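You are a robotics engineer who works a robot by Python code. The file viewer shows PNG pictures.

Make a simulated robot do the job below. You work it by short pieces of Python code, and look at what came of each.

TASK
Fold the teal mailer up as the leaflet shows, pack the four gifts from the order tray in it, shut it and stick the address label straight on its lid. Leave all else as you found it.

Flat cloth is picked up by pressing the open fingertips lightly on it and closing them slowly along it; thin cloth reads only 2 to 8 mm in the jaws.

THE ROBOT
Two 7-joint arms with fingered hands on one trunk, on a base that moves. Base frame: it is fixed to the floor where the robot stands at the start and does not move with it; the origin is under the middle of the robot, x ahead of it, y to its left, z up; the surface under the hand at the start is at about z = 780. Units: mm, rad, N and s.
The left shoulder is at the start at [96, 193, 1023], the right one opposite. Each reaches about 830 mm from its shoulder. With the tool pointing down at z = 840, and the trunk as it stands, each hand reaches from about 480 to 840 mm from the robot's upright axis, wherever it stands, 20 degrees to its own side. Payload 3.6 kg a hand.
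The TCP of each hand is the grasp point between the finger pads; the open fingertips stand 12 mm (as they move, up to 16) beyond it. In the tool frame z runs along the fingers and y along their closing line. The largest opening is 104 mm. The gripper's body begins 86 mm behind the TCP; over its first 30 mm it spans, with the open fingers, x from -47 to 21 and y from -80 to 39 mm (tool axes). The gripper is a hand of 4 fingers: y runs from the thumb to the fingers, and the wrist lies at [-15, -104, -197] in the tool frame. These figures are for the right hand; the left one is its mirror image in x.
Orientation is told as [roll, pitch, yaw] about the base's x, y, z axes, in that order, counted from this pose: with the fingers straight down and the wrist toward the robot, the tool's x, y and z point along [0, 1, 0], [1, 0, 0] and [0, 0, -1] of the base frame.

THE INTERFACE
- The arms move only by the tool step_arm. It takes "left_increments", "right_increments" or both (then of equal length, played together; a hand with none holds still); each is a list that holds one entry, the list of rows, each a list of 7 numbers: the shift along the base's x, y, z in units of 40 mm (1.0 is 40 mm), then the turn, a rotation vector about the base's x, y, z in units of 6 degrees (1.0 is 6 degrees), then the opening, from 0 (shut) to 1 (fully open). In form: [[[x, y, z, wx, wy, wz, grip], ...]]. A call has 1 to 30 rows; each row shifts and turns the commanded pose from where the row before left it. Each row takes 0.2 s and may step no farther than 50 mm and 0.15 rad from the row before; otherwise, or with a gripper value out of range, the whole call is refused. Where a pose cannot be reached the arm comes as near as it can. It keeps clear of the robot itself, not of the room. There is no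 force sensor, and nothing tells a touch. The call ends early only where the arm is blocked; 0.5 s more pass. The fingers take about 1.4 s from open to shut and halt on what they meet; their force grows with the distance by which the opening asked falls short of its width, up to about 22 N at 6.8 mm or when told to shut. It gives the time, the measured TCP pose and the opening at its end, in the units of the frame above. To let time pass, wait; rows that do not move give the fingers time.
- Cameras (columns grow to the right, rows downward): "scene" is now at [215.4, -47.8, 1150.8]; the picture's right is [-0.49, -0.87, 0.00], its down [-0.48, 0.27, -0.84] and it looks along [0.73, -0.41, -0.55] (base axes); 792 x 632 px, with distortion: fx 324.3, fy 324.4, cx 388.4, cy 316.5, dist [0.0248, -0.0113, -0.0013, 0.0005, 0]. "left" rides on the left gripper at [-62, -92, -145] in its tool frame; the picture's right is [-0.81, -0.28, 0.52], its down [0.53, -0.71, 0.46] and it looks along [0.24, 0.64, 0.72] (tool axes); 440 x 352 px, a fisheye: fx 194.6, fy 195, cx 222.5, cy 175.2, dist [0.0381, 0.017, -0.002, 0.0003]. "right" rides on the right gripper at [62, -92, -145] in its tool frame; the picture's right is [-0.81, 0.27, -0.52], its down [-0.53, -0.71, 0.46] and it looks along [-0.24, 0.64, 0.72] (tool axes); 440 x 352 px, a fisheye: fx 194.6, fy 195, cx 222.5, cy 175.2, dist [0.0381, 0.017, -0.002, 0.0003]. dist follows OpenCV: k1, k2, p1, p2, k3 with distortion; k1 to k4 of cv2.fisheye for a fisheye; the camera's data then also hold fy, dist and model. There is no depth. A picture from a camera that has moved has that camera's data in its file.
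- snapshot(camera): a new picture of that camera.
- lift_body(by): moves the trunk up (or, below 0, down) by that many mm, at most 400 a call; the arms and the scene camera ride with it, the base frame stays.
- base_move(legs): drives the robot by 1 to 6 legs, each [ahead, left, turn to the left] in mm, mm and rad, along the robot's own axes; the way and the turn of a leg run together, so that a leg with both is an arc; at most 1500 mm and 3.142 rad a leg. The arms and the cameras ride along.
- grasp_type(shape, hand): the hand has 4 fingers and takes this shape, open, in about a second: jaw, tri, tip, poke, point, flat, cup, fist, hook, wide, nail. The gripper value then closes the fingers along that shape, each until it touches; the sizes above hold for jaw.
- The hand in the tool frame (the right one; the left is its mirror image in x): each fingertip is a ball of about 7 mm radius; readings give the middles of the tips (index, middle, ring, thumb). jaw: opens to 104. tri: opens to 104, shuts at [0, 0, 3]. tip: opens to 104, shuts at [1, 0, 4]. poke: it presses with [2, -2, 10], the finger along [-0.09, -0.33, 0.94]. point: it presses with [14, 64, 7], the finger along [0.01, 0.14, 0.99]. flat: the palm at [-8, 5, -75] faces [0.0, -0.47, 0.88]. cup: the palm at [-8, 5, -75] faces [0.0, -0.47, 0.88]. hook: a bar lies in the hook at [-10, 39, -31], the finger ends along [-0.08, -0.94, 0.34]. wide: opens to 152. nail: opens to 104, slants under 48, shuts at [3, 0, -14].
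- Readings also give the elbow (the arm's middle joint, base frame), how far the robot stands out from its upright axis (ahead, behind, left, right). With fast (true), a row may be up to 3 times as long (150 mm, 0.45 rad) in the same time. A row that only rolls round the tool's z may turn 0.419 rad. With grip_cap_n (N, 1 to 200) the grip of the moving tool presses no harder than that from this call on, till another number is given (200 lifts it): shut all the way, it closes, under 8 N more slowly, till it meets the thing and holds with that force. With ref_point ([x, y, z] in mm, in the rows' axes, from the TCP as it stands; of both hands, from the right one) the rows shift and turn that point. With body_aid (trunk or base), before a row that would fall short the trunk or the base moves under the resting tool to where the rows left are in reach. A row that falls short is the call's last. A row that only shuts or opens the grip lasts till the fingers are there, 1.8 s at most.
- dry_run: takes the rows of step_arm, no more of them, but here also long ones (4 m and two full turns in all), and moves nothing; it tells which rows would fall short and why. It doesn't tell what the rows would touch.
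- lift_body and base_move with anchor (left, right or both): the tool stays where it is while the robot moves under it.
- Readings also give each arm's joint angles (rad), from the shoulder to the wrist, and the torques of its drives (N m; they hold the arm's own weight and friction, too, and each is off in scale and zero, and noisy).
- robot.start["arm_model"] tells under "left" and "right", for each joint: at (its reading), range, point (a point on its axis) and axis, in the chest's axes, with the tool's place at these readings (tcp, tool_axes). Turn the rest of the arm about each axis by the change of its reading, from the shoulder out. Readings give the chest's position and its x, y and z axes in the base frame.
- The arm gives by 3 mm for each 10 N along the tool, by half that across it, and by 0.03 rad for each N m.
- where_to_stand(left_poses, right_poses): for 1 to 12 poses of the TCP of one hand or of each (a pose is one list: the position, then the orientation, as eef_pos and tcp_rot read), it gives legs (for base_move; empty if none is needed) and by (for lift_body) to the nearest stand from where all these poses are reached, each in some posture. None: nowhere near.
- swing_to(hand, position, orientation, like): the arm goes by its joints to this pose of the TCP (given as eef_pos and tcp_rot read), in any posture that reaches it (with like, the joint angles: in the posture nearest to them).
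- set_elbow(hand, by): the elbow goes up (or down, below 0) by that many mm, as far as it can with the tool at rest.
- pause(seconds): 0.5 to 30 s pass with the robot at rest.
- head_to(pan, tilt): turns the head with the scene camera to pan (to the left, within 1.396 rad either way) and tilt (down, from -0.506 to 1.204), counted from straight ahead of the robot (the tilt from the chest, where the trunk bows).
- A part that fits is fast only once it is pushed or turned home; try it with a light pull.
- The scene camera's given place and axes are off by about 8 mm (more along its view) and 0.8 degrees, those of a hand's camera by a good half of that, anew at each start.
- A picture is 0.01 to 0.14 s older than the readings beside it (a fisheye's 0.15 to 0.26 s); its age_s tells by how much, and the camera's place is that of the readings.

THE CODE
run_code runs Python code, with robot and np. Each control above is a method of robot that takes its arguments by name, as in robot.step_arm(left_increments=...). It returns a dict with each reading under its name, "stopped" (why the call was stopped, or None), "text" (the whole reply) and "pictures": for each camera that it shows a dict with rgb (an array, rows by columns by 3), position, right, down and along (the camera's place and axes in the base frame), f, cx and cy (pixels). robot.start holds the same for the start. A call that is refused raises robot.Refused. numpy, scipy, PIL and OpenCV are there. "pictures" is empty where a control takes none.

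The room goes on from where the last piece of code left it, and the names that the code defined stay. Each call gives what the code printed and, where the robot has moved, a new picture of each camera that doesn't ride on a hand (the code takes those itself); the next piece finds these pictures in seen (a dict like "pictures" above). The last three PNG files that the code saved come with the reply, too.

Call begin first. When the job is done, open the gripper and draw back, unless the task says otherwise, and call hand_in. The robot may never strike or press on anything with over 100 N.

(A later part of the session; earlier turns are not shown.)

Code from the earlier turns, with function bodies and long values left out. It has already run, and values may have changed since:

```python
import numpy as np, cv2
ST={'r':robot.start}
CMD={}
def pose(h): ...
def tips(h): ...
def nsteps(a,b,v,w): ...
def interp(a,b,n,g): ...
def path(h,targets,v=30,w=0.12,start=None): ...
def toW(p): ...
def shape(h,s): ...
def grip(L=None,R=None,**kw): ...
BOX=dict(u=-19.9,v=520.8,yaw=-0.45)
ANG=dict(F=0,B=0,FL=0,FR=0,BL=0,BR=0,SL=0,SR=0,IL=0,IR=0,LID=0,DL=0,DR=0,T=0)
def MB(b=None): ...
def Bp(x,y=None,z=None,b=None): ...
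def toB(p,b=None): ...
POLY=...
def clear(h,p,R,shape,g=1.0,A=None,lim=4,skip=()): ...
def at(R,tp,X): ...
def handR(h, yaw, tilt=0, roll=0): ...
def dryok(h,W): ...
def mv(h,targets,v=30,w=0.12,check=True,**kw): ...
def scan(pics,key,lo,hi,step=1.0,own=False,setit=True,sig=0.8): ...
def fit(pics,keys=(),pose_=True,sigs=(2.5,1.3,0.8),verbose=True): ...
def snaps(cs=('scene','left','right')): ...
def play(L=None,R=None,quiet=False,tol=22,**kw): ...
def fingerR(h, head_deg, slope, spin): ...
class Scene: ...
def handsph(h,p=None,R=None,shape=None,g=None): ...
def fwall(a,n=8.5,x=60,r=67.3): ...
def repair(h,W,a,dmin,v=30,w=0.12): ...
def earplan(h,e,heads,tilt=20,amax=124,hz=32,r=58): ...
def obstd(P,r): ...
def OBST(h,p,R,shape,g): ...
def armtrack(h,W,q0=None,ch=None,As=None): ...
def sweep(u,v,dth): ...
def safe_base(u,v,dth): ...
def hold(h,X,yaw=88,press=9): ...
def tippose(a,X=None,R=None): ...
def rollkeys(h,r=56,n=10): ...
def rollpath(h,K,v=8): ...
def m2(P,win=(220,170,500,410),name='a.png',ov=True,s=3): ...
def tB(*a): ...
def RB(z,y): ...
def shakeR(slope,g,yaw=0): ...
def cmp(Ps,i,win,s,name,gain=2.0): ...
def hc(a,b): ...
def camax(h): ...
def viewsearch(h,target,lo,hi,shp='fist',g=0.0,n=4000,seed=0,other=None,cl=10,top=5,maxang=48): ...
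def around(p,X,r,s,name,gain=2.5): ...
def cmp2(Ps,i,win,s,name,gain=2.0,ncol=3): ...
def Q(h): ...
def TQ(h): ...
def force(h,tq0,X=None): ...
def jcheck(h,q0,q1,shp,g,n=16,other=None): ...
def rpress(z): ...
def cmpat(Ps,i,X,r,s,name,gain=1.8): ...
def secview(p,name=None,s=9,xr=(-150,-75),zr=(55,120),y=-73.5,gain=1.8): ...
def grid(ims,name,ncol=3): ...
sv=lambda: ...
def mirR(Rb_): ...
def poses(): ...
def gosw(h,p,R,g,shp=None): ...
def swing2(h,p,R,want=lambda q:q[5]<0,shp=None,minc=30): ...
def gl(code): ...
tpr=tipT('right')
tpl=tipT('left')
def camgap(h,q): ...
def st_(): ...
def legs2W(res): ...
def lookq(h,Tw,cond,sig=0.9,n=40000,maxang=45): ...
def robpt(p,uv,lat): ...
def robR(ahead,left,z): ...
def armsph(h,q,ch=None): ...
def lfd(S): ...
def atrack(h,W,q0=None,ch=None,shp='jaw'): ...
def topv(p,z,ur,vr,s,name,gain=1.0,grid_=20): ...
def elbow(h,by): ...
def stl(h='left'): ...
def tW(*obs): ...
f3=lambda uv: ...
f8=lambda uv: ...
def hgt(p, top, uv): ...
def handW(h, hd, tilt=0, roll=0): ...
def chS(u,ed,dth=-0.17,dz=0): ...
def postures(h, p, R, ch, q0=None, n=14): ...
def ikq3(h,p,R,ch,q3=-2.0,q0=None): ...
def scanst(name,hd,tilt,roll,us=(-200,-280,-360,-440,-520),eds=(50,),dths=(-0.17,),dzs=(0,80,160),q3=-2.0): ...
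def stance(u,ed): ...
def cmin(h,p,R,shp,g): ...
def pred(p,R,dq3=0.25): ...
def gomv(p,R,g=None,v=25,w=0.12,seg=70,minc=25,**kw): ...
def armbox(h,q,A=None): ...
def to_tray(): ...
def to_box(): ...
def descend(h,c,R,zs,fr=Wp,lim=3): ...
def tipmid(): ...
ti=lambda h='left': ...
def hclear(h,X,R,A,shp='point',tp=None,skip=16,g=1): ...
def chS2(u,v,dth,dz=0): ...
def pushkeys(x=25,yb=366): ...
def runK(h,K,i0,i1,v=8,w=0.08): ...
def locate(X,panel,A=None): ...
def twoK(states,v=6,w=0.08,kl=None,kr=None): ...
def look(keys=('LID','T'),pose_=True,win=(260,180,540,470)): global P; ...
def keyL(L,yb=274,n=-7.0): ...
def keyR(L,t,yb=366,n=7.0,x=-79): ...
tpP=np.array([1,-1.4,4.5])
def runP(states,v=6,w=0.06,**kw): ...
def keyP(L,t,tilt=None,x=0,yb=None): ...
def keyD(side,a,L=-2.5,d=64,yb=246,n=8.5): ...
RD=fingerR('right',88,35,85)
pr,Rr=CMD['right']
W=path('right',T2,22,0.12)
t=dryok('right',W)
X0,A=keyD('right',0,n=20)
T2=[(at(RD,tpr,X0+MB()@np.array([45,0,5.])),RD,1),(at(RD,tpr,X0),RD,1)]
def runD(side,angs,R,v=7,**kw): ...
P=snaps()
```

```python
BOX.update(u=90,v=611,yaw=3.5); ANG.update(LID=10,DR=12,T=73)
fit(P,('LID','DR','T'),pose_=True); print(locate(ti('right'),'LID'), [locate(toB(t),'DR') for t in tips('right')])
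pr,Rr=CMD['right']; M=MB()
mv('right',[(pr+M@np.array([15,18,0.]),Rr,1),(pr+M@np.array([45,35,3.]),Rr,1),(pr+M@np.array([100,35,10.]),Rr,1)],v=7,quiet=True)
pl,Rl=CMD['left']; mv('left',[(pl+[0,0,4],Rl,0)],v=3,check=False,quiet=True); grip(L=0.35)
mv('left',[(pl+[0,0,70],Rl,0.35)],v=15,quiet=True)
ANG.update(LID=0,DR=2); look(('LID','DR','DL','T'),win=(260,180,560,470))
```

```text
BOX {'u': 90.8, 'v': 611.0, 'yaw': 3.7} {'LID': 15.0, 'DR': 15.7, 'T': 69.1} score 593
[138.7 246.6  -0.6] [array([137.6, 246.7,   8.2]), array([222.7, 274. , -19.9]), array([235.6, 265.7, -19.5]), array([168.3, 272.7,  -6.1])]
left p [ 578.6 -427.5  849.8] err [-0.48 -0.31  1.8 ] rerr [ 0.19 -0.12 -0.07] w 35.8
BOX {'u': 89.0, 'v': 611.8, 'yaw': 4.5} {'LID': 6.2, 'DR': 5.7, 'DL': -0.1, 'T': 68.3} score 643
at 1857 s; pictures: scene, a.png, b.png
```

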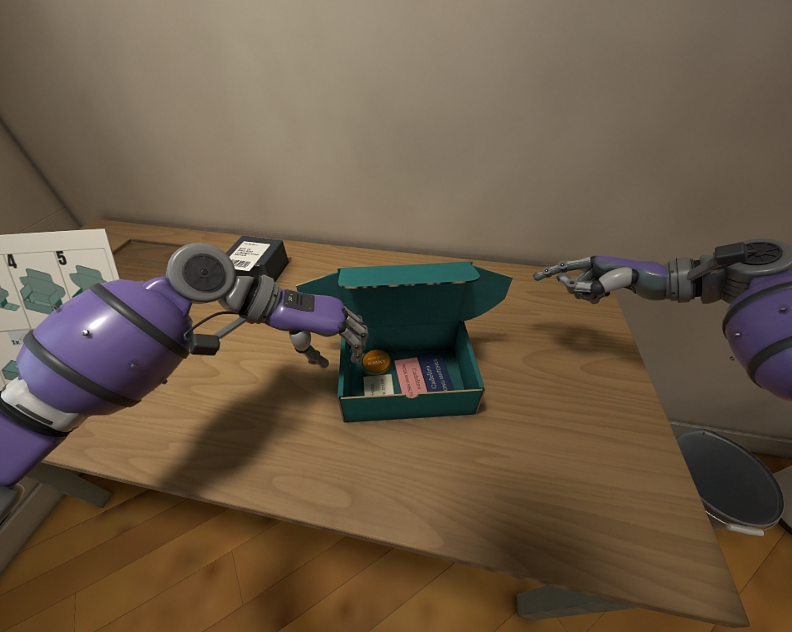

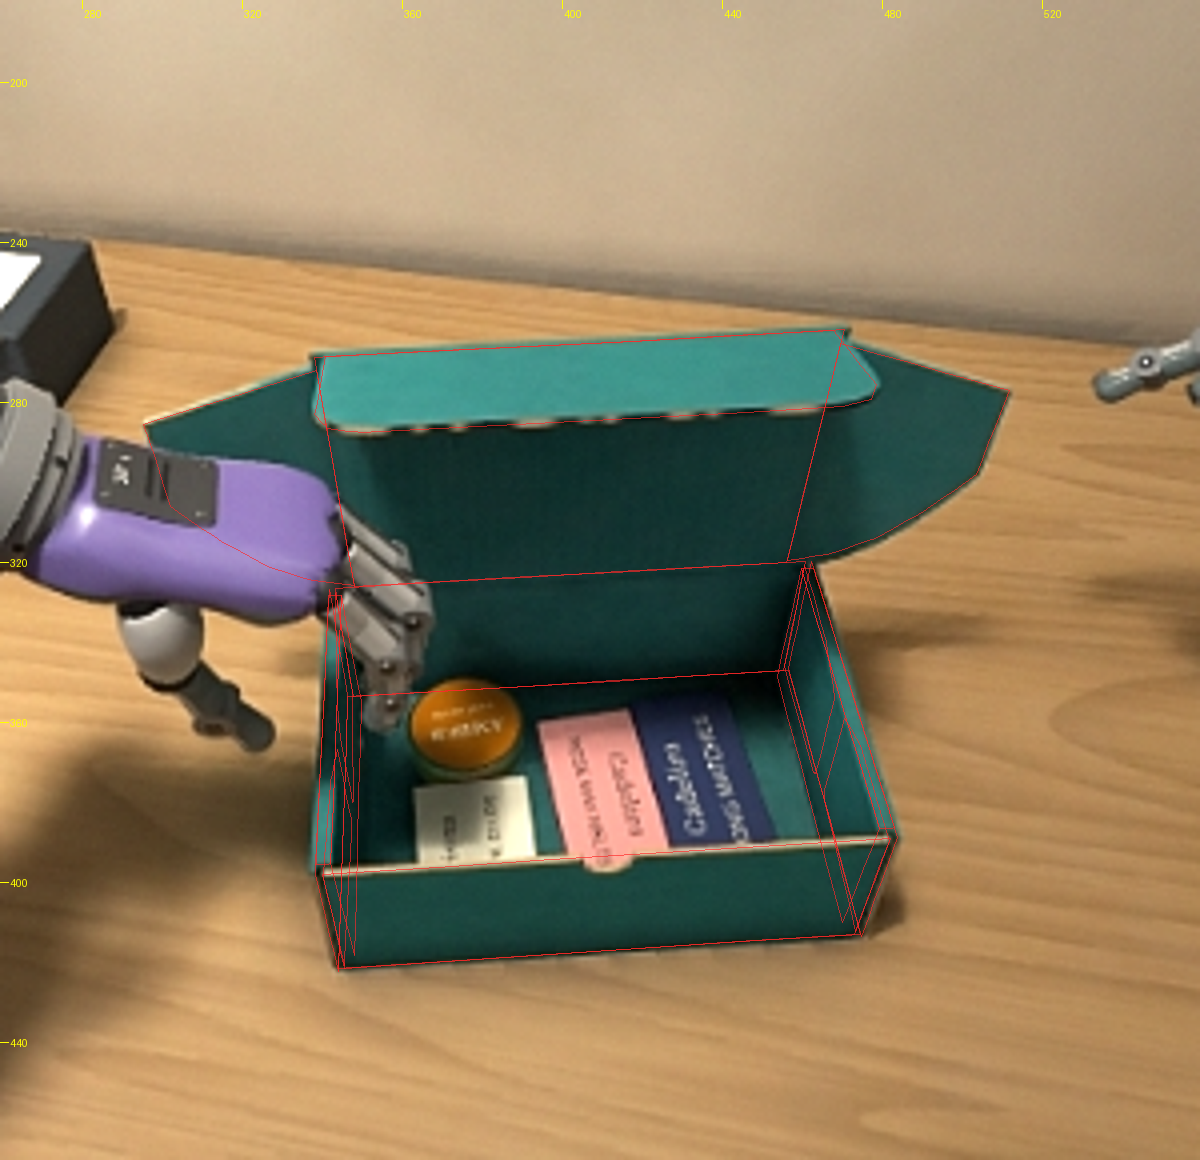

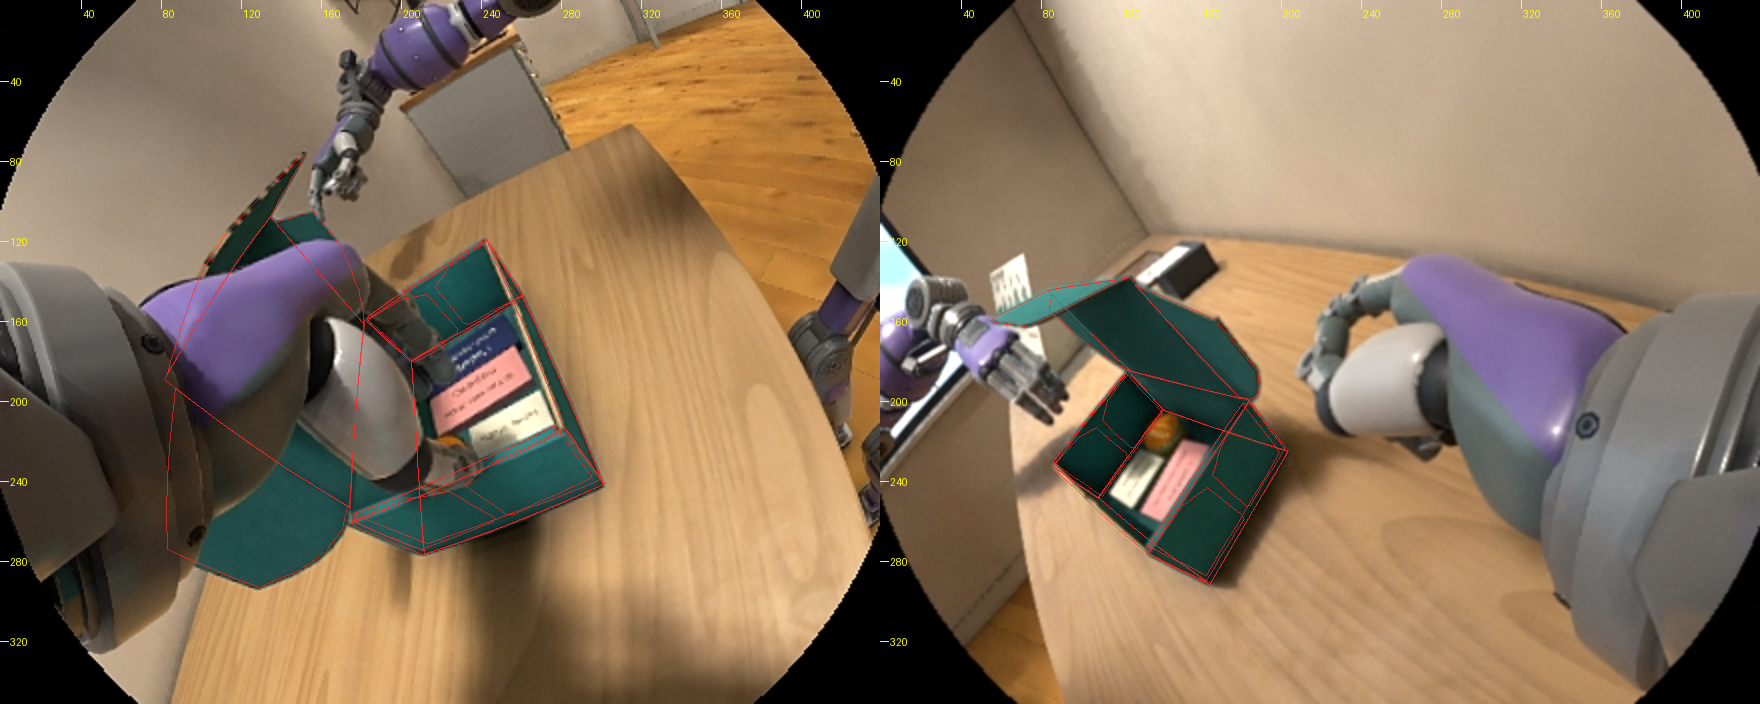

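```python
import inspect
look(keys=('LID','T','DR','DL'),win=(200,130,600,500))
print(BOX,ANG)
for h in ('left','right'):
    print(h,toB(pose(h)[0]).round(1),ST['r'][h+'_shape'],np.round(Q(h),2)); print(toB(tips(h)).round(1))
print(tpl,tpr,tpP)
print([k for k in ST['r'].keys()])
for k in POLY: print(k,np.round(POLY[k],1).tolist() if not isinstance(POLY[k],dict) else POLY[k])
```

```text
BOX {'u': 89.0, 'v': 611.8, 'yaw': 4.5} {'LID': 6.2, 'T': 68.4, 'DR': 5.7, 'DL': -0.1} score 642
{'u': 88.95000000000002, 'v': 611.8, 'yaw': 4.533333333333334} {'F': 89.0, 'B': 89.0, 'FL': 91.5, 'FR': 88.65000000000002, 'BL': 91.85000000000001, 'BR': 90.15000000000002, 'SL': 90.0, 'SR': 90.0, 'IL': 179.0, 'IR': 179.0, 'LID': 6.200000000000001, 'DL': -0.050000000000000044, 'DR': 5.7, 'T': 68.39999999999998}
left [-113.7  -34.7  136.4] jaw [ 1.08  0.69 -0.72  1.67  1.57 -1.2  -0.87]
[[ -88.3  -38.2  137.3]
 [ -89.5  -21.6  137.6]
 [ -89.9   -6.1  141.4]
 [-138.4  -37.   128.1]]
right [260.1  26.8 168.1] point [ 1.1   0.72 -0.3   0.93  1.8  -1.36 -0.23]
[[239.7  87.2 177.8]
 [313.8  30.9 192.9]
 [326.3  29.8 184.1]
 [265.4  58.8 198.5]]
[-13.3  64.2  -0.9] [14.2 62.7 -0.2] [ 1.  -1.4  4.5]
['stopped', 'text', 'clock', 'left_eef_pos', 'left_tcp_rot', 'left_width', 'left_shape', 'left_fingertips', 'left_joint angles', 'left_joint torques', 'left_elbow', 'right_eef_pos', 'right_tcp_rot', 'right_width', 'right_shape', 'right_fingertips', 'right_joint angles', 'right_joint torques', 'right_elbow', "left joints allow a turn about the tool's z of", 'trunk travel left (down, up)', 'robot x, y, heading', 'stands out', 'chest position', 'chest axes', 'head pan, tilt', 'pictures']
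base [[-118.3, -76.7], [118.3, -76.7], [118.3, 76.7], [-118.3, 76.7]]
F [[-115.4, -76.7], [115.4, -76.7], [115.4, -160.0], [-115.4, -160.0]]
B [[-115.4, 76.7], [115.4, 76.7], [115.4, 160.5], [-115.4, 160.5]]
LID [[-106.0, 160.5], [106.0, 160.5], [106.0, 310.3], [-106.0, 310.3]]
T [[-101.5, 310.3], [101.5, 310.3], [101.5, 368.0], [96.0, 381.0], [84.0, 386.0], [-84.0, 386.0], [-96.0, 381.0], [-101.5, 368.0]]
FR [[115.4, -80.0], [184.0, -80.0], [187.5, -84.0], [187.5, -143.0], [163.0, -155.0], [115.4, -157.5]]
BR [[115.4, 80.0], [184.0, 80.0], [187.5, 84.0], [187.5, 143.0], [163.0, 155.0], [115.4, 157.5]]
SR [[118.3, -78.0], [201.7, -78.0], [201.7, 78.0], [118.3, 78.0]]
PR [[201.7, -73.5], [207.7, -73.5], [207.7, 73.5], [201.7, 73.5]]
IR [[207.7, -73.5], [289.5, -71.5], [289.5, 71.5], [207.7, 73.5]]
DR [[106.0, 162.0], [125.0, 167.0], [145.0, 180.0], [163.0, 200.0], [180.5, 226.0], [180.5, 278.0], [106.0, 303.0]]
FL [[-115.4, -80.0], [-184.0, -80.0], [-187.5, -84.0], [-187.5, -143.0], [-163.0, -155.0], [-115.4, -157.5]]
BL [[-115.4, 80.0], [-184.0, 80.0], [-187.5, 84.0], [-187.5, 143.0], [-163.0, 155.0], [-115.4, 157.5]]
SL [[-118.3, -78.0], [-201.7, -78.0], [-201.7, 78.0], [-118.3, 78.0]]
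PL [[-201.7, -73.5], [-207.7, -73.5], [-207.7, 73.5], [-201.7, 73.5]]
IL [[-207.7, -73.5], [-289.5, -71.5], [-289.5, 71.5], [-207.7, 73.5]]
DL [[-106.0, 162.0], [-125.0, 167.0], [-145.0, 180.0], [-163.0, 200.0], [-180.5, 226.0], [-180.5, 278.0], [-106.0, 303.0]]
at 1857 s; pictures: scene, a.png, b.png
```

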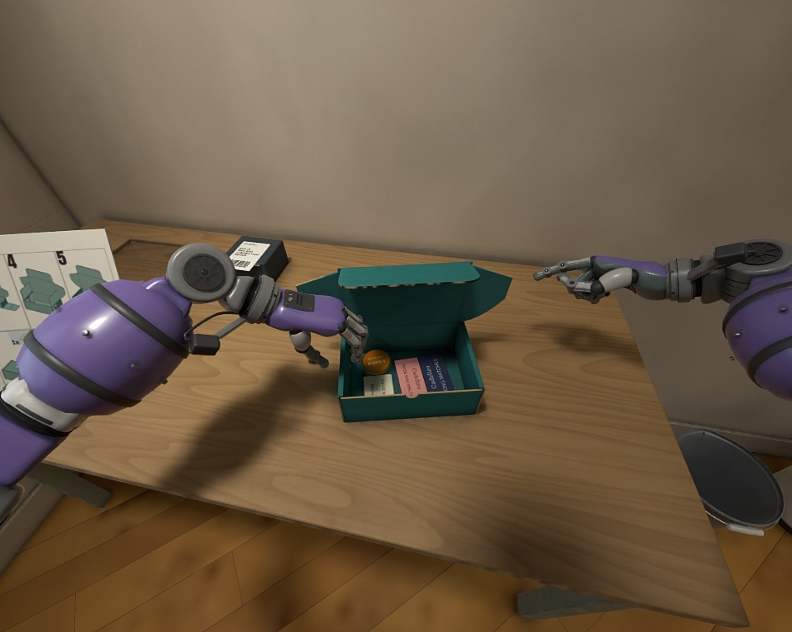

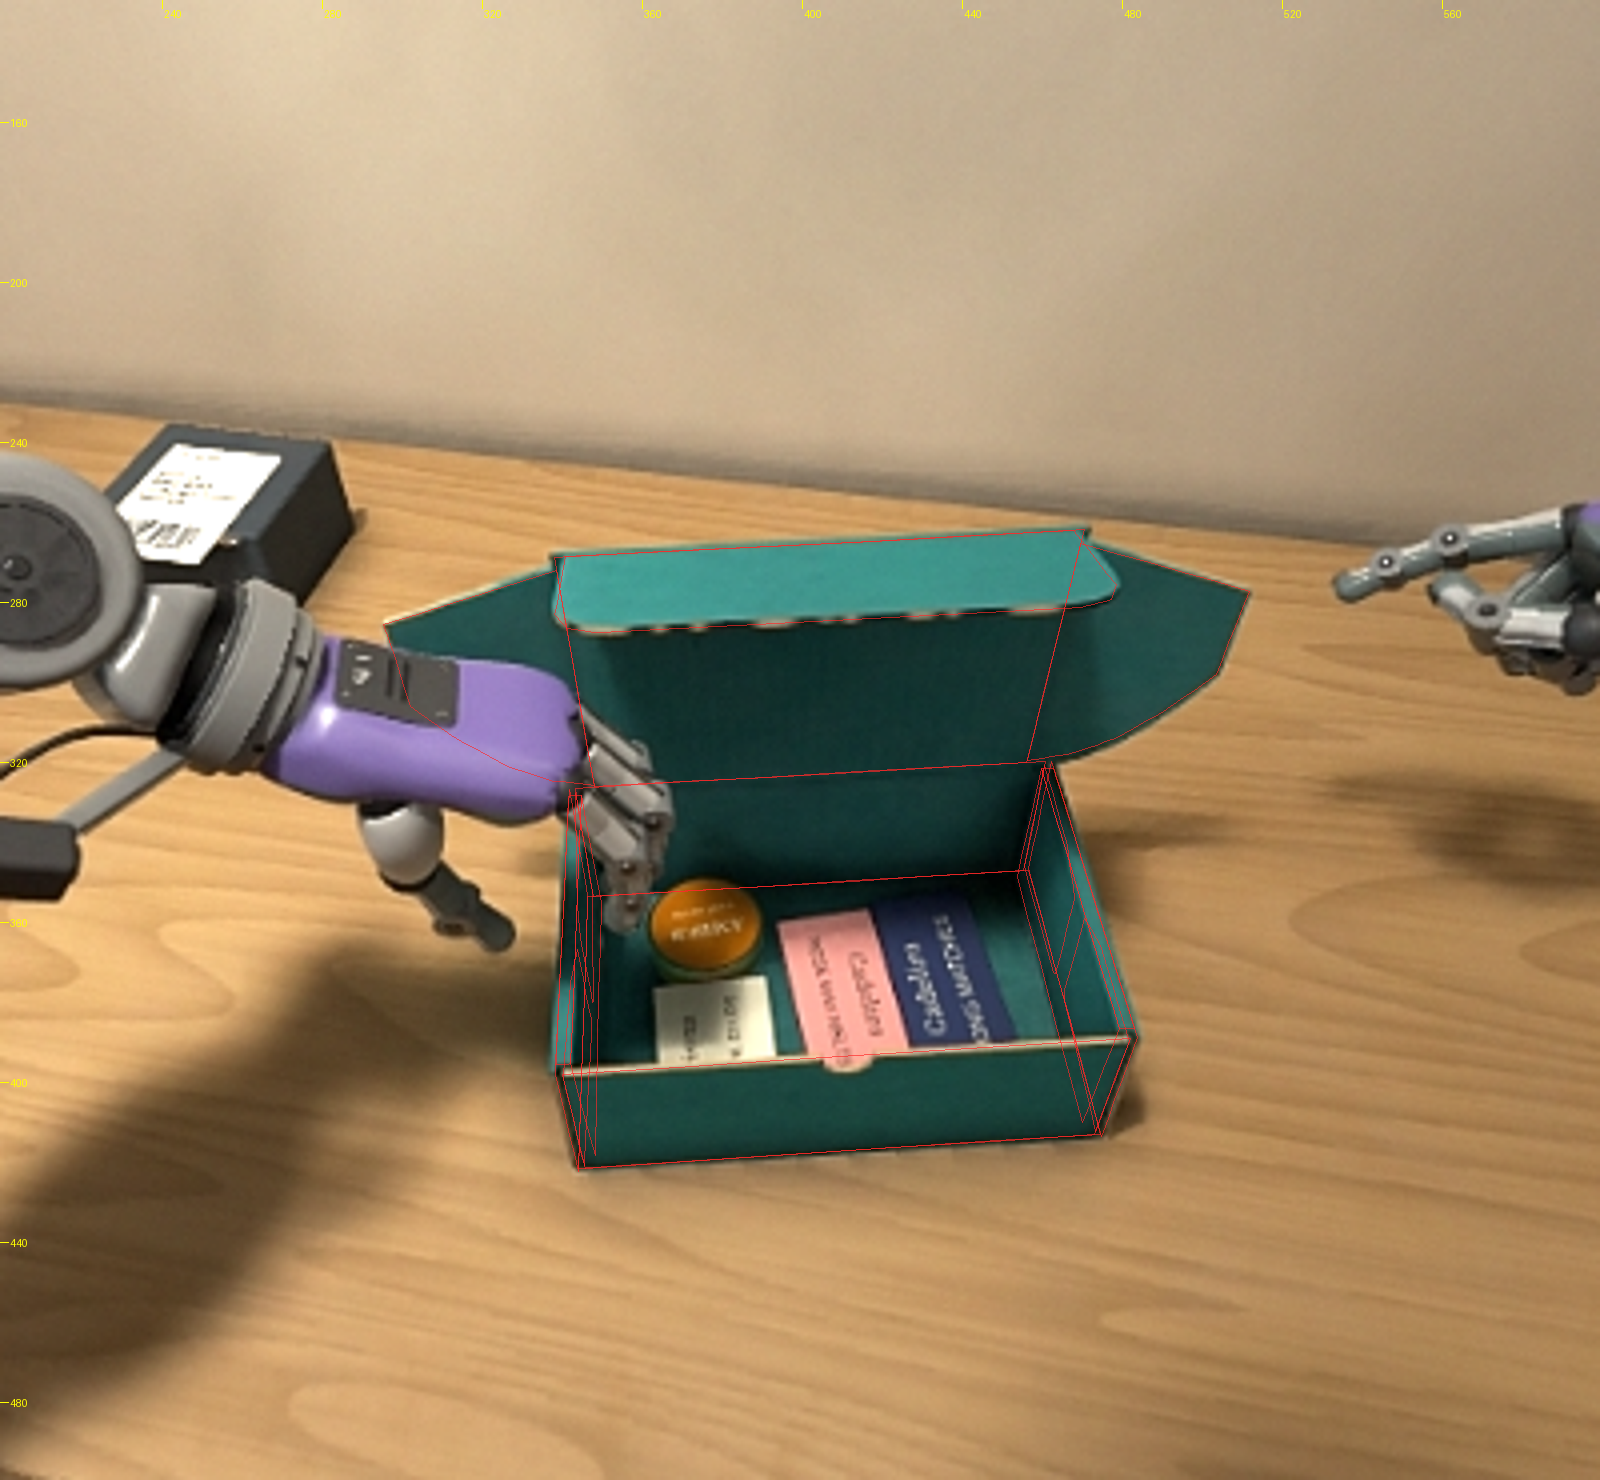

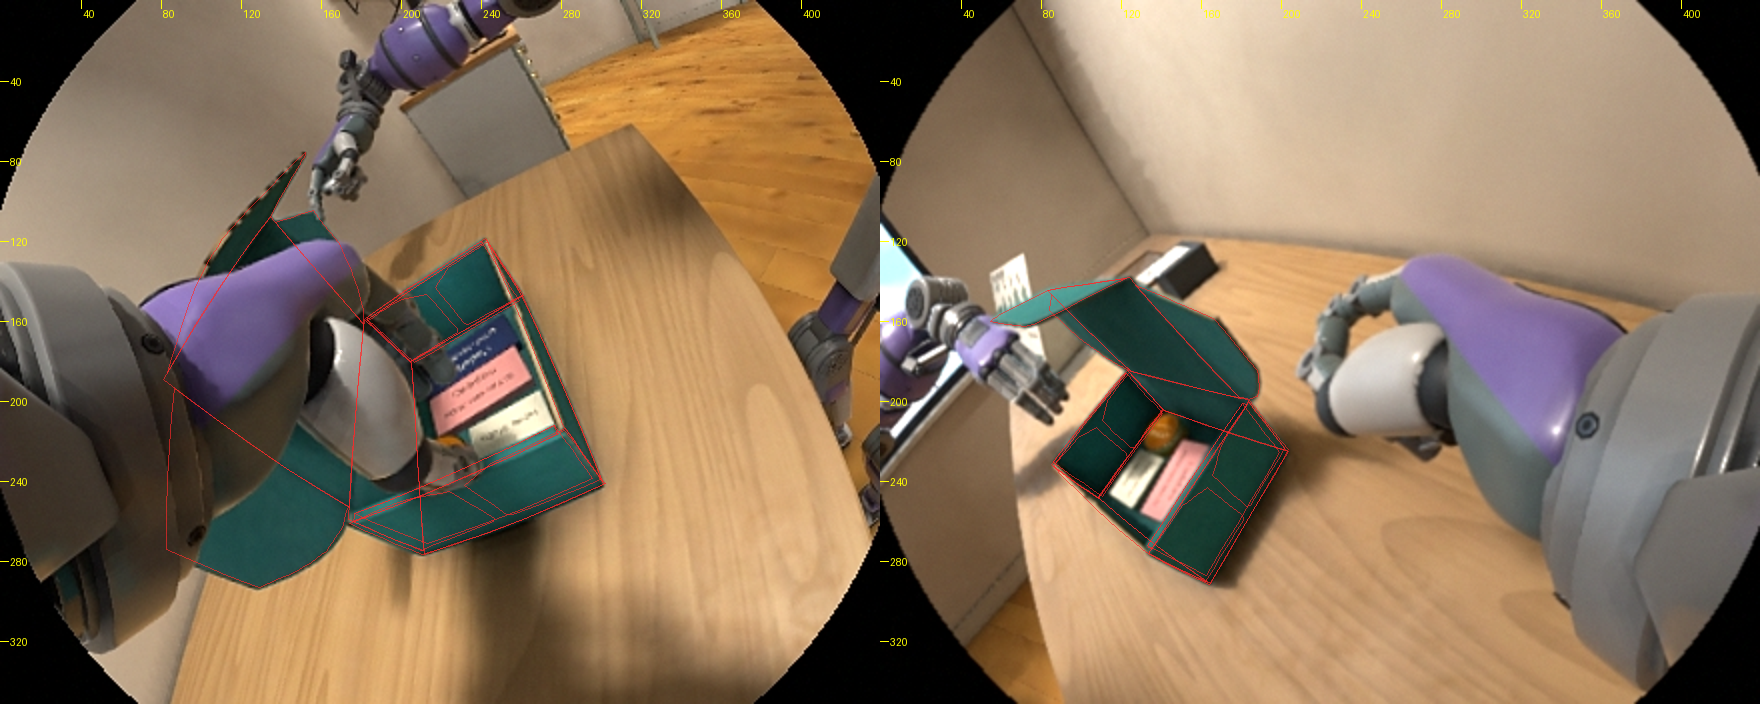

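```python
def hcl(h,X,R,A,shp='point',skip=16,g=1,tp=None):
    tp=(tpl if h=='left' else tpr) if tp is None else tp
    p=at(R,tp,X); S=handsph(h,p,R,shp,g); far=np.linalg.norm(S[:,:3]-X,axis=1)>skip
    AA=dict(ANG); AA.update(A); d=Scene(AA).dist(toB(S[far,:3]))-S[far,3:]
    m=d.min(0); o=np.argsort(m)[:4]
    return [(list(POLY)[k],round(float(m[k]),1),toB(S[far][np.argmin(d[:,k]),:3]).round(0).tolist()) for k in o]
for yaw,tilt in [(90,0),(80,0),(90,10),(80,10),(90,20)]:
    for c in [(15,-10),(15,5),(15,15)]:
        R=handR('left',yaw,tilt); X=Bp(c[0],c[1],24)
        print(yaw,tilt,c,hcl('left',X,R,{}))
S=handsph('left',np.zeros(3),np.eye(3),'point',1); print(np.round(S,0))
```

```text
90 0 (15, -10) [('DL', -3.9, [-153.0, 18.0, 220.0]), ('T', 5.0, [-153.0, 18.0, 220.0]), ('LID', 13.8, [-109.0, 18.0, 161.0]), ('IL', 28.5, [-73.0, -7.0, 101.0])]
90 0 (15, 5) [('DL', -18.6, [-153.0, 33.0, 220.0]), ('LID', -1.1, [-109.0, 33.0, 161.0]), ('T', 3.2, [-153.0, 33.0, 220.0]), ('B', 20.7, [-34.0, 50.0, 107.0])]
90 0 (15, 15) [('DL', -28.1, [-153.0, 43.0, 220.0]), ('LID', -11.0, [-109.0, 43.0, 161.0]), ('T', 2.2, [-153.0, 43.0, 220.0]), ('B', 12.1, [-26.0, 56.0, 80.0])]
80 0 (15, -10) [('T', 12.2, [-156.0, -11.0, 220.0]), ('DL', 25.6, [-156.0, -11.0, 220.0]), ('IL', 29.3, [-72.0, -23.0, 101.0]), ('PL', 29.3, [-72.0, -23.0, 101.0])]
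80 0 (15, 5) [('T', 9.1, [-156.0, 4.0, 220.0]), ('DL', 10.7, [-156.0, 4.0, 220.0]), ('LID', 19.9, [-41.0, 41.0, 107.0]), ('B', 28.3, [-41.0, 41.0, 107.0])]
80 0 (15, 15) [('DL', 0.9, [-156.0, 14.0, 220.0]), ('T', 7.7, [-156.0, 14.0, 220.0]), ('LID', 10.0, [-41.0, 51.0, 107.0]), ('B', 19.7, [-31.0, 49.0, 91.0])]
90 10 (15, -10) [('DL', -2.5, [-185.0, 18.0, 188.0]), ('IL', 9.3, [-90.0, -6.0, 94.0]), ('PL', 9.3, [-90.0, -6.0, 94.0]), ('SL', 14.3, [-95.0, -5.0, 103.0])]
90 10 (15, 5) [('DL', -17.4, [-185.0, 33.0, 188.0]), ('LID', 6.7, [-104.0, 50.0, 117.0]), ('IL', 9.3, [-90.0, 9.0, 94.0]), ('PL', 9.3, [-90.0, 9.0, 94.0])]
90 10 (15, 15) [('DL', -27.2, [-185.0, 43.0, 188.0]), ('LID', -3.3, [-104.0, 60.0, 117.0]), ('B', 6.8, [-48.0, 60.0, 97.0]), ('IL', 9.3, [-90.0, 19.0, 94.0])]
80 10 (15, -10) [('IL', 10.1, [-89.0, -24.0, 94.0]), ('PL', 10.1, [-89.0, -24.0, 94.0]), ('FL', 14.3, [-89.0, -24.0, 94.0]), ('SL', 14.9, [-94.0, -24.0, 103.0])]
80 10 (15, 5) [('IL', 10.1, [-89.0, -9.0, 94.0]), ('PL', 10.1, [-89.0, -9.0, 94.0]), ('SL', 14.9, [-94.0, -9.0, 103.0]), ('DL', 17.6, [-187.0, -2.0, 188.0])]
80 10 (15, 15) [('DL', 7.7, [-187.0, 8.0, 188.0]), ('IL', 10.1, [-89.0, 1.0, 94.0]), ('PL', 10.1, [-89.0, 1.0, 94.0]), ('LID', 13.2, [-55.0, 49.0, 97.0])]
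90 20 (15, -10) [('IL', -10.5, [-107.0, -5.0, 83.0]), ('PL', -10.2, [-107.0, -5.0, 83.0]), ('SL', -8.1, [-118.0, -5.0, 95.0]), ('BL', -3.3, [-118.0, 35.0, 95.0])]
90 20 (15, 5) [('IL', -10.5, [-107.0, 10.0, 83.0]), ('PL', -10.2, [-107.0, 10.0, 83.0]), ('SL', -8.1, [-118.0, 10.0, 95.0]), ('DL', -4.2, [-210.0, 33.0, 151.0])]
90 20 (15, 15) [('DL', -11.7, [-210.0, 43.0, 151.0]), ('IL', -10.5, [-107.0, 20.0, 83.0]), ('PL', -10.2, [-107.0, 20.0, 83.0]), ('SL', -8.1, [-118.0, 20.0, 95.0])]
[[ -12.   29.  -80.    9.]
 [ -12.   36.  -71.    9.]
 [ -13.   42.  -62.    9.]
 [ -13.   48.  -53.    9.]
 [ -13.   55.  -44.    8.]
 [ -13.   57.  -37.    8.]
 [ -13.   59.  -30.    8.]
 [ -14.   61.  -24.    8.]
 [ -14.   63.  -17.    8.]
 [ -14.   63.  -13.    7.]
 [ -14.   64.   -8.    7.]
 [ -14.   64.   -4.    7.]
 [ -14.   64.    0.    7.]
 [   9.   31.  -78.    9.]
 [   9.   29.  -66.    9.]
 [   9.   26.  -54.    9.]
 [   9.   24.  -42.    9.]
 [  10.   22.  -30.    8.]
 [  10.   15.  -31.    8.]
 [  10.    8.  -32.    8.]
 [  10.    2.  -32.    8.]
 [  10.   -5.  -33.    8.]
 [  10.   -6.  -38.    7.]
 [  10.   -7.  -42.    7.]
 [  10.   -8.  -47.    7.]
 [  10.   -9.  -52.    7.]
 [  29.   27.  -80.    9.]
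 [  28.   25.  -68.    9.]
 [  28.   24.  -56.    9.]
 [  27.   22.  -45.    9.]
 [  27.   20.  -33.    8.]
 [  26.   14.  -34.    8.]
 [  26.    8.  -34.    8.]
 [  26.    1.  -35.    8.]
 [  26.   -5.  -36.    8.]
 [  25.   -6.  -41.    7.]
 [  25.   -7.  -46.    7.]
 [  25.   -8.  -51.    7.]
 [  25.   -9.  -56.    7.]
 [  -8.  -30.  -98.   15.]
 [  -9.  -27.  -88.   14.]
 [ -11.  -24.  -78.   14.]
 [ -12.  -20.  -68.   13.]
 [ -14.  -17.  -58.   12.]
 [ -14.  -10.  -52.   11.]
 [ -15.   -2.  -46.   10.]
 [ -16.    5.  -41.    9.]
 [ -16.   12.  -35.    8.]
 [ -17.   17.  -33.    8.]
 [ -17.   22.  -31.    8.]
 [ -18.   28.  -29.    7.]
 [ -18.   33.  -27.    7.]
 [  -8.   15.  -84.   14.]
 [  -8.    2.  -91.   15.]
 [  -8.  -11.  -98.   16.]
 [  -8.  -24. -106.   16.]
 [  -8.  -37. -113.   17.]
 [  -8.  -50. -120.   18.]
 [  12.   15.  -84.   14.]
 [  12.    2.  -91.   15.]
 [  12.  -11.  -98.   16.]
 [  12.  -24. -106.   16.]
 [  12.  -37. -113.   17.]
 [  12.  -50. -120.   18.]
 [  32.   15.  -84.   14.]
 [  32.    2.  -91.   15.]
 [  32.  -11.  -98.   16.]
 [  32.  -24. -106.   16.]
 [  32.  -37. -113.   17.]
 [  32.  -50. -120.   18.]
 [  15.  -60. -138.   38.]
 [  15.  -80. -165.   38.]
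 [  15. -104. -197.   52.]
 [ -66. -100. -155.   24.]
 [ -35.  -85. -150.   12.]]
at 1857 s; pictures: none, as the robot has not moved
```

```python
RL=handR('left',80,6)
for z in (130,100,60,24):
    print(z,hcl('left',Bp(15,-15,z),RL,{}), hcl('left',Bp(15,12,z),RL,{})[:3])
print(ST['r']['left_elbow'],toW(np.array(ST['r']['left_elbow'])))
for z in (110,60,20):
    p=at(RL,tpl,Bp(15,0,z)); print(z,cmin('left',p,RL,'point',1))
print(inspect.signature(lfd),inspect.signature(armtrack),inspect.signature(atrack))
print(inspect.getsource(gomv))
```

```text
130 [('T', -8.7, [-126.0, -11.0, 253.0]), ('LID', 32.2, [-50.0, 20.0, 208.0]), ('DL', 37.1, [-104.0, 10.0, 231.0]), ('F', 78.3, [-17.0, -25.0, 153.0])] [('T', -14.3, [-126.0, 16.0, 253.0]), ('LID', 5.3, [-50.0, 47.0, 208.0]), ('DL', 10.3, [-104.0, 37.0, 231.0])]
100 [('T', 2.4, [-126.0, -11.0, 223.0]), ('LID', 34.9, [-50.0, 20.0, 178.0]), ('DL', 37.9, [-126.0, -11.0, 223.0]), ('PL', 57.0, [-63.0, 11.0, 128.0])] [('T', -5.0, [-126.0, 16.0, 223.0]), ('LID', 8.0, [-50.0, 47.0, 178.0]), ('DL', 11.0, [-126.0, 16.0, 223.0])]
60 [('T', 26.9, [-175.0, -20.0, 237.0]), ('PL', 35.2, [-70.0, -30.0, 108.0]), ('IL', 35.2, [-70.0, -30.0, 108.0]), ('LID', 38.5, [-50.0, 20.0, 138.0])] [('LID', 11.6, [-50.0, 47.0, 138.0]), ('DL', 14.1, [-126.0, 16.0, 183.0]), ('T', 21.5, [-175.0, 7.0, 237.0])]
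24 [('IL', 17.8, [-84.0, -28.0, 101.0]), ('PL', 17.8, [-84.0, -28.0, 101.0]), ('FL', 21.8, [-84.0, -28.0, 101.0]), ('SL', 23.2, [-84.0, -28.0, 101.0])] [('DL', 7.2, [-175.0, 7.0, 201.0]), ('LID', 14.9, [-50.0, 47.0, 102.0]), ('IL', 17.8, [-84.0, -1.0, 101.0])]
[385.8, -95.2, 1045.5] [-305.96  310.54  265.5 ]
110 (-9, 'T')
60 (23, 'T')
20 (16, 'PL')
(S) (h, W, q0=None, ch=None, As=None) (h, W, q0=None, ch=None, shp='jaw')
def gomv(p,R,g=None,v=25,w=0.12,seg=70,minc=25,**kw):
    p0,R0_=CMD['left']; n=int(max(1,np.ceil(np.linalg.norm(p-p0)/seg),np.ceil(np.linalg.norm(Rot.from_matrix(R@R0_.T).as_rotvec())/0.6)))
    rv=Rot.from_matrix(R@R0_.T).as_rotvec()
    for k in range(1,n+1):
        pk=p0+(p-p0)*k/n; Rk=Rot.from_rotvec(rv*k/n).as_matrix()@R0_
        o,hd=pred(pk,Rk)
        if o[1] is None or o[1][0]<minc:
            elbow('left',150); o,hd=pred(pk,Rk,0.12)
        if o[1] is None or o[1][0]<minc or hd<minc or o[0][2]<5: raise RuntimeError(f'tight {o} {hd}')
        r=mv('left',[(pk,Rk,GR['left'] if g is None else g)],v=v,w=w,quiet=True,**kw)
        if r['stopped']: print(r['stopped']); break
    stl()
at 1857 s; pictures: none, as the robot has not moved
```

```python
shape('left','point'); print(ti('left'))
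for X in [(-30,-38,110),(5,-30,70),(12,-10,45),(12,8,36)]:
    print(X,hcl('left',Bp(*X),RL,{})[:2])
for X in [(-30,-38,110),(5,-30,70),(12,-10,45),(12,8,36)]:
    gomv(at(RL,tpl,Bp(*X)),RL,1,v=15); print(ti('left'))
look(keys=('LID','DR','DL'),win=(200,130,600,500))
```

```text
[-46.4 -45.  152.6]
(-30, -38, 110) [('T', 41.0, [-122.0, -8.0, 199.0]), ('PL', 42.3, [-105.0, -28.0, 135.0])]
(5, -30, 70) [('F', 28.6, [-49.0, -43.0, 98.0]), ('IL', 32.8, [-73.0, -4.0, 98.0])]
(12, -10, 45) [('IL', 25.4, [-78.0, -25.0, 103.0]), ('PL', 25.4, [-78.0, -25.0, 103.0])]
(12, 8, 36) [('DL', 11.9, [-178.0, 3.0, 213.0]), ('LID', 17.8, [-53.0, 43.0, 114.0])]
  elbow [-293.  318.  255.] [ 1.08  0.64 -0.81  1.7   1.36 -1.14 -0.67] leaf arm 260 hand 281 cam 34 tcp [ -1.5 566.7 104.3]
[-29.6 -40.5 110.6]
  elbow [-260.  329.  240.] [ 1.07  0.52 -0.86  1.57  1.29 -1.08 -0.72] leaf arm 265 hand 297 cam 37 tcp [ 31.6 579.6  63.3]
[  4.4 -30.3  69.6]
  elbow [-237.  336.  234.] [ 1.09  0.45 -0.87  1.4   1.31 -1.05 -0.83] leaf arm 258 hand 290 cam 37 tcp [ 37.6 598.9  39.2]
[ 12.  -11.6  45.5]
  elbow [-222.  346.  235.] [ 1.12  0.41 -0.86  1.28  1.33 -1.05 -0.9 ] leaf arm 254 hand 282 cam 36 tcp [ 36.7 615.5  29.7]
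[12.4  5.1 36. ]
BOX {'u': 89.0, 'v': 611.8, 'yaw': 4.6} {'LID': 6.2, 'DR': 5.9, 'DL': -1.0} score 598
at 1863 s; pictures: scene, a.png, b.png
```

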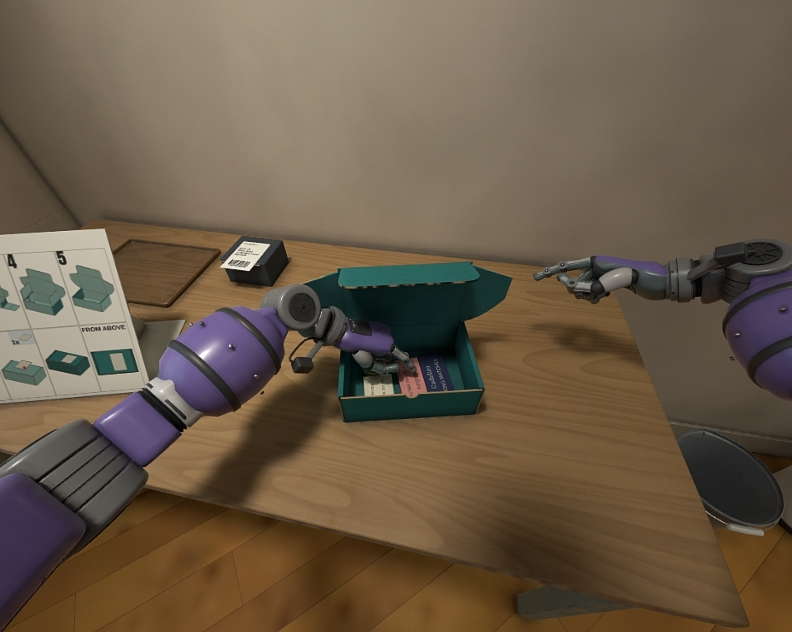

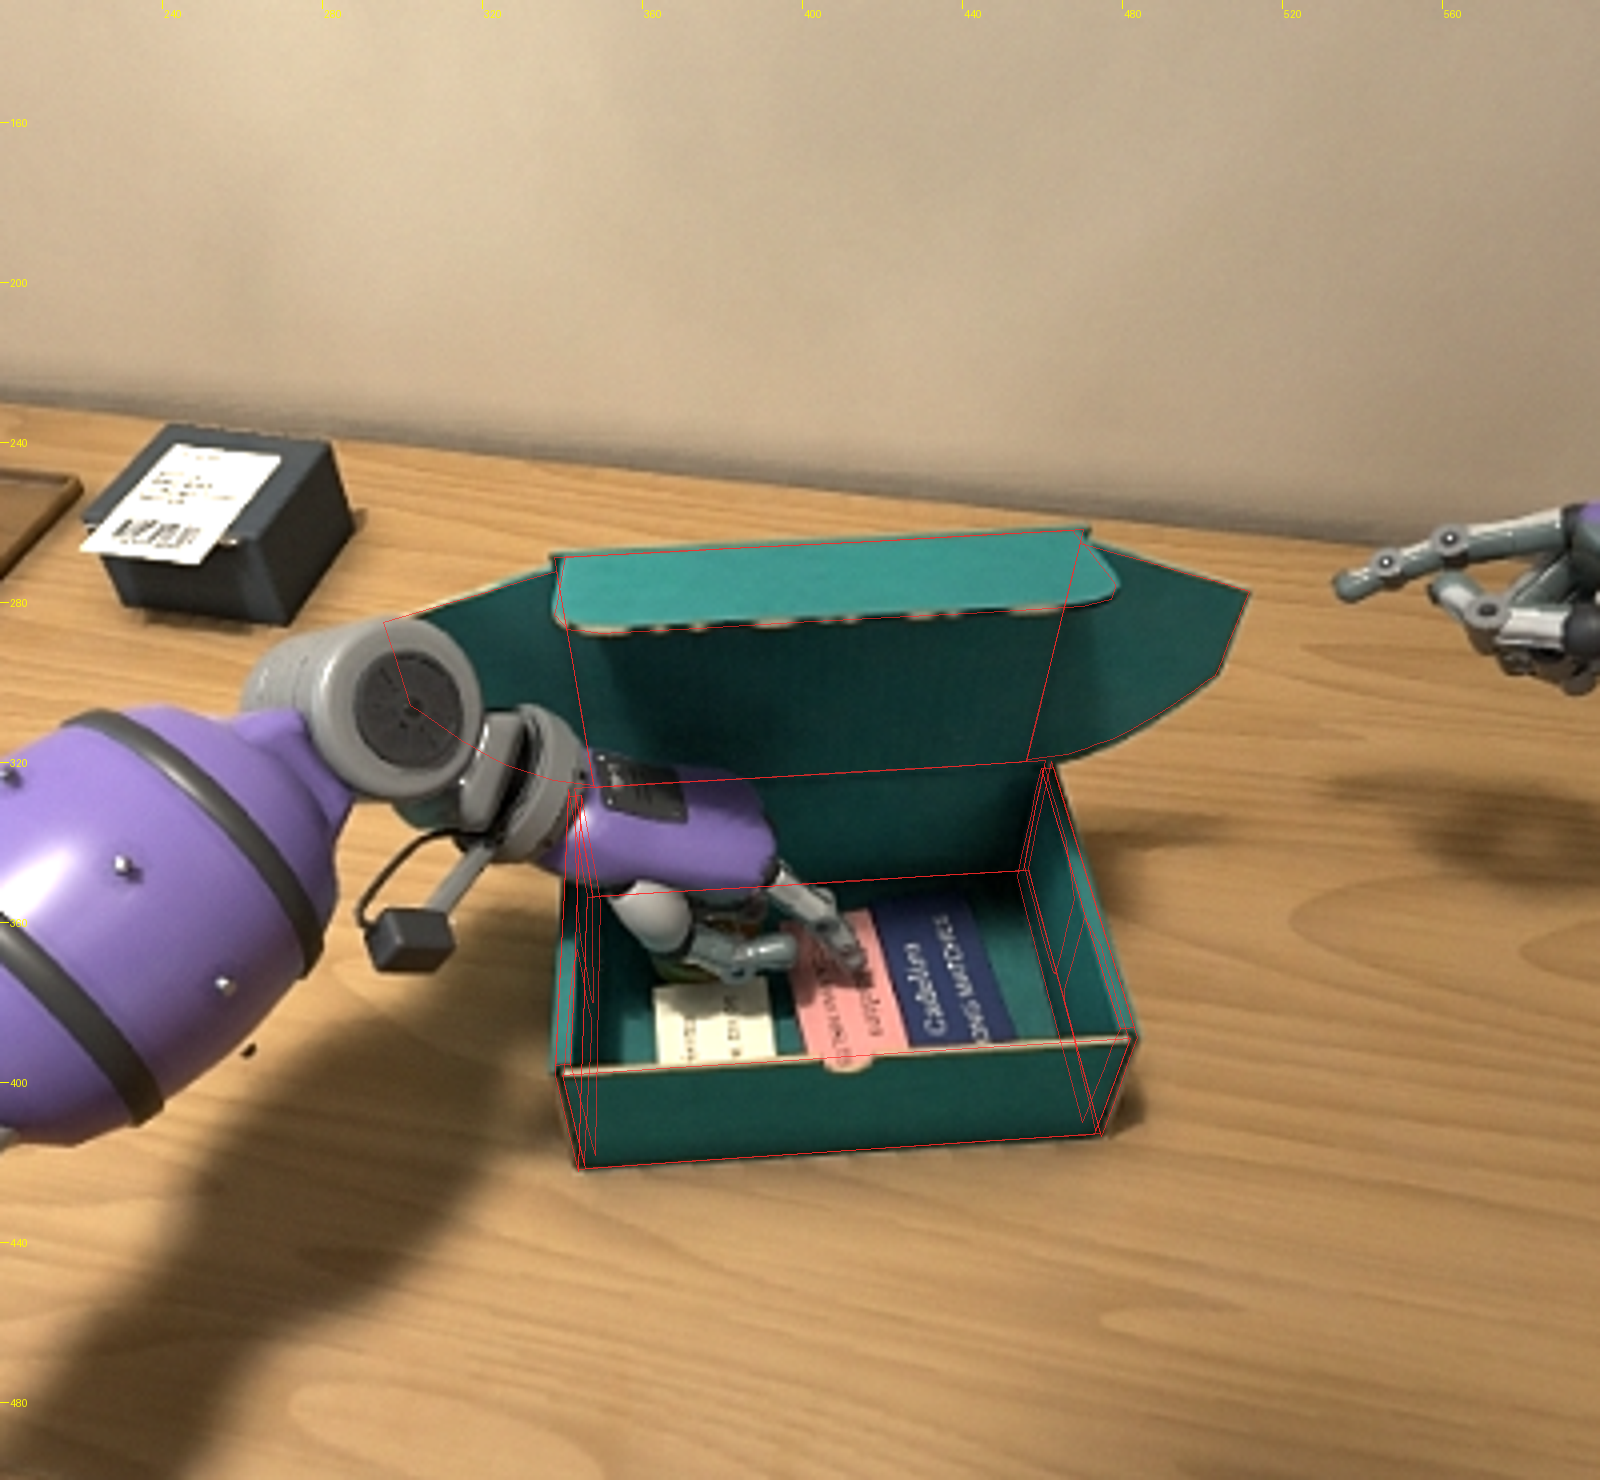

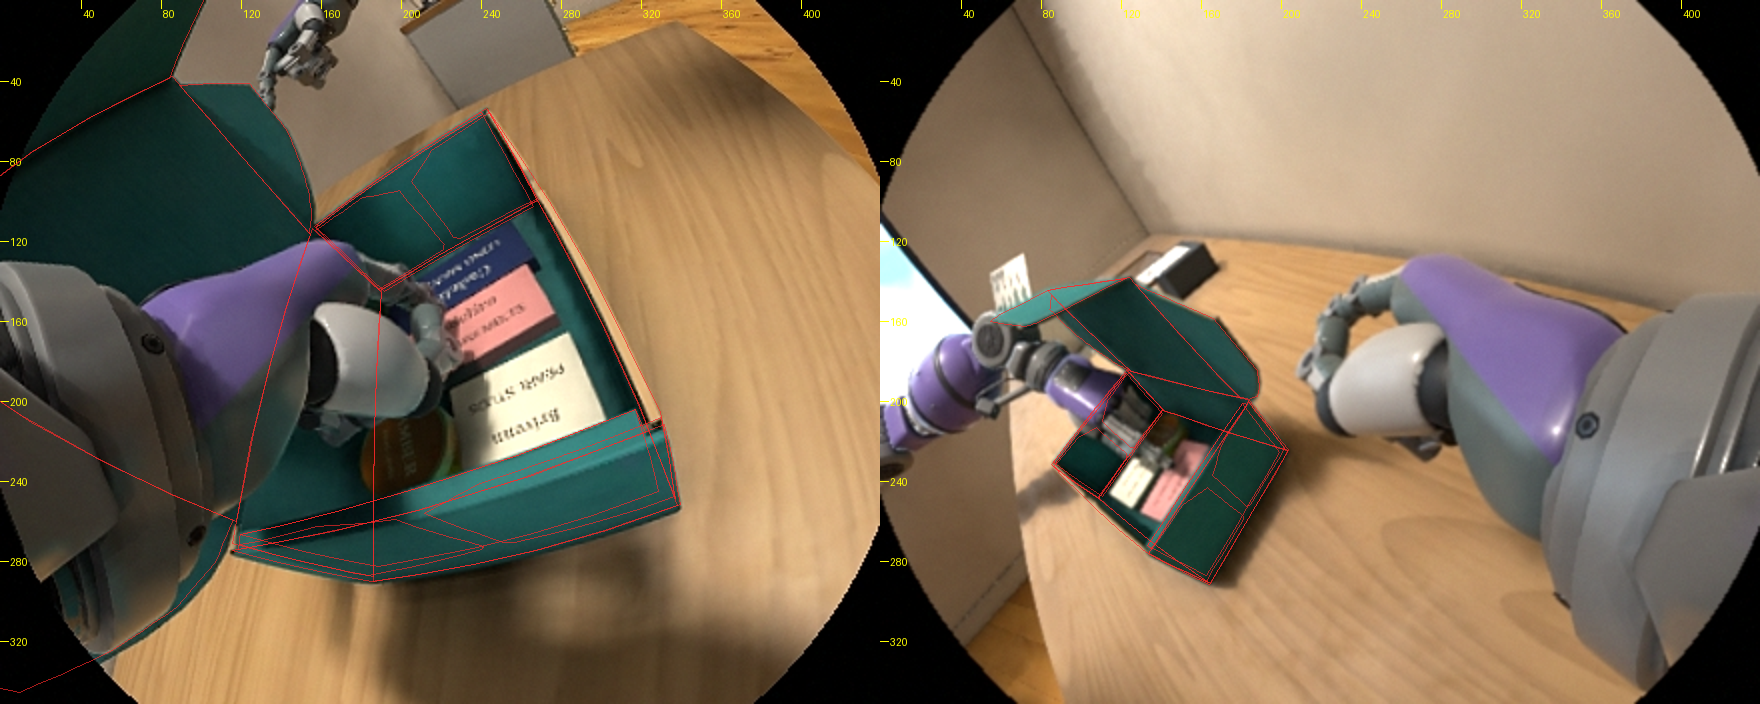

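```python
mv('left',[(at(RL,tpl,Bp(12,17,32)),RL,1)],v=8,quiet=True); tqL=TQ('left'); print(ti('left'))
for z in (28,25,22,19,16,13):
    mv('left',[(at(RL,tpl,Bp(12,17,z)),RL,1)],v=8,check=False,quiet=True); f=force('left',tqL,tips('left')[0]); print(z,ti('left'),toB(pose('left')[0]+pose('left')[1]@tpl).round(1),f)
    if f[2]<-11: break
```

```text
[11.9 14.3 31.7]
28 [11.7 14.5 28. ] [12.7 14.8 29.2] [ 0.9 -0.2  0.2]
25 [12.2 14.4 25. ] [13.1 14.7 26.2] [ 0.6 -0.   0.4]
22 [11.4 14.7 22.2] [12.3 14.9 23.4] [ 0.9 -0.   0. ]
19 [12.9 14.2 21.4] [13.8 14.5 22.6] [-0.2 -1.3 -1.4]
16 [13.5 15.1 20. ] [13.9 15.3 19.9] [ 1.5 -0.1 -4.7]
13 [13.9 15.5 20.1] [14.3 15.7 19.9] [ 2.2 -1.3 -8.3]
at 1867 s; pictures: scene
```

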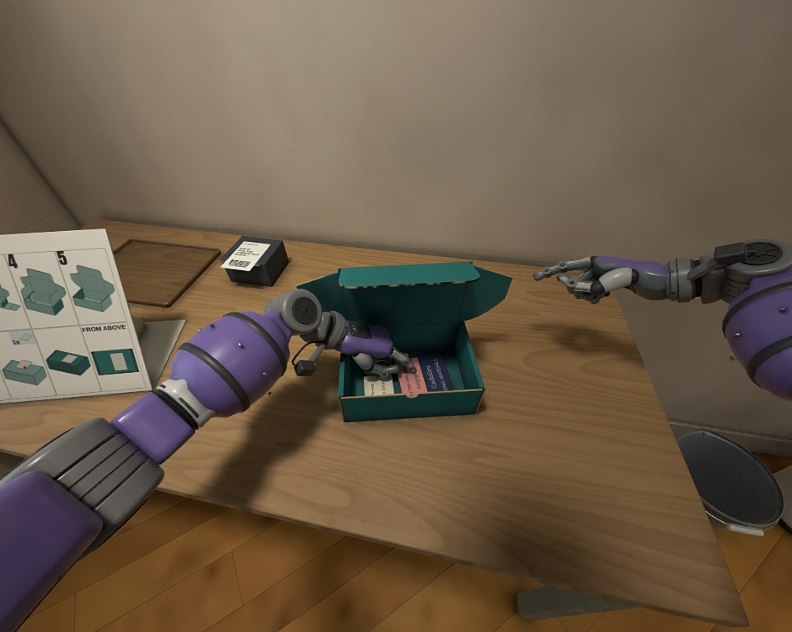

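```python
mv('left',[(at(RL,tpl,Bp(12,17,9.5)),RL,1)],v=8,check=False,quiet=True); f=force('left',tqL,tips('left')[0]); print(ti('left'),f)
def Lf(a): return 6.2+min(10,20*np.cos(np.radians(min(a,90)))*min(1,max(a-5,0)/30))
for a in (-10,5,20,35,50,65,80,95,110,120):
    X,A=keyD('right',a,L=Lf(a),d=62,yb=240)
    print(a,round(Lf(a),1),toB(X).round(0),hcl('right',X,RD,A)[:2],round(float(np.min(np.linalg.norm(handsph('right',at(RD,tpr,X),RD,'point',1)[:,None,:3]-handsph('left')[None,:,:3],axis=2)))))
```

```text
[13.2 14.9 19.9] [  3.   -0.2 -12.5]
-10 6.2 [166.  90. 166.] [('DR', 1.7, [179.0, 93.0, 175.0]), ('LID', 68.3, [179.0, 93.0, 175.0])] 216
5 6.2 [169.  74. 164.] [('DR', 5.2, [182.0, 77.0, 174.0]), ('LID', 68.0, [182.0, 77.0, 174.0])] 212
20 15.6 [167.  45. 158.] [('DR', 9.7, [181.0, 49.0, 168.0]), ('LID', 66.7, [181.0, 49.0, 168.0])] 202
35 16.2 [162.  30. 154.] [('DR', 12.3, [175.0, 33.0, 163.0]), ('LID', 64.6, [175.0, 33.0, 163.0])] 193
50 16.2 [152.  17. 150.] [('DR', 14.0, [166.0, 20.0, 160.0]), ('LID', 61.8, [166.0, 20.0, 160.0])] 183
65 14.7 [140.   8. 150.] [('DR', 14.6, [154.0, 11.0, 159.0]), ('LID', 58.6, [154.0, 11.0, 159.0])] 172
80 9.7 [125.   7. 154.] [('DR', 14.2, [139.0, 10.0, 164.0]), ('LID', 55.6, [139.0, 10.0, 164.0])] 163
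95 6.2 [109.   9. 158.] [('DR', 13.2, [123.0, 12.0, 168.0]), ('LID', 52.3, [123.0, 12.0, 168.0])] 153
110 6.2 [ 93.  10. 158.] [('DR', 11.5, [106.0, 13.0, 168.0]), ('LID', 48.7, [106.0, 13.0, 168.0])] 141
120 6.2 [ 82.  13. 159.] [('DR', 9.8, [96.0, 16.0, 168.0]), ('LID', 45.4, [96.0, 16.0, 168.0])] 134
at 1868 s; pictures: scene
```

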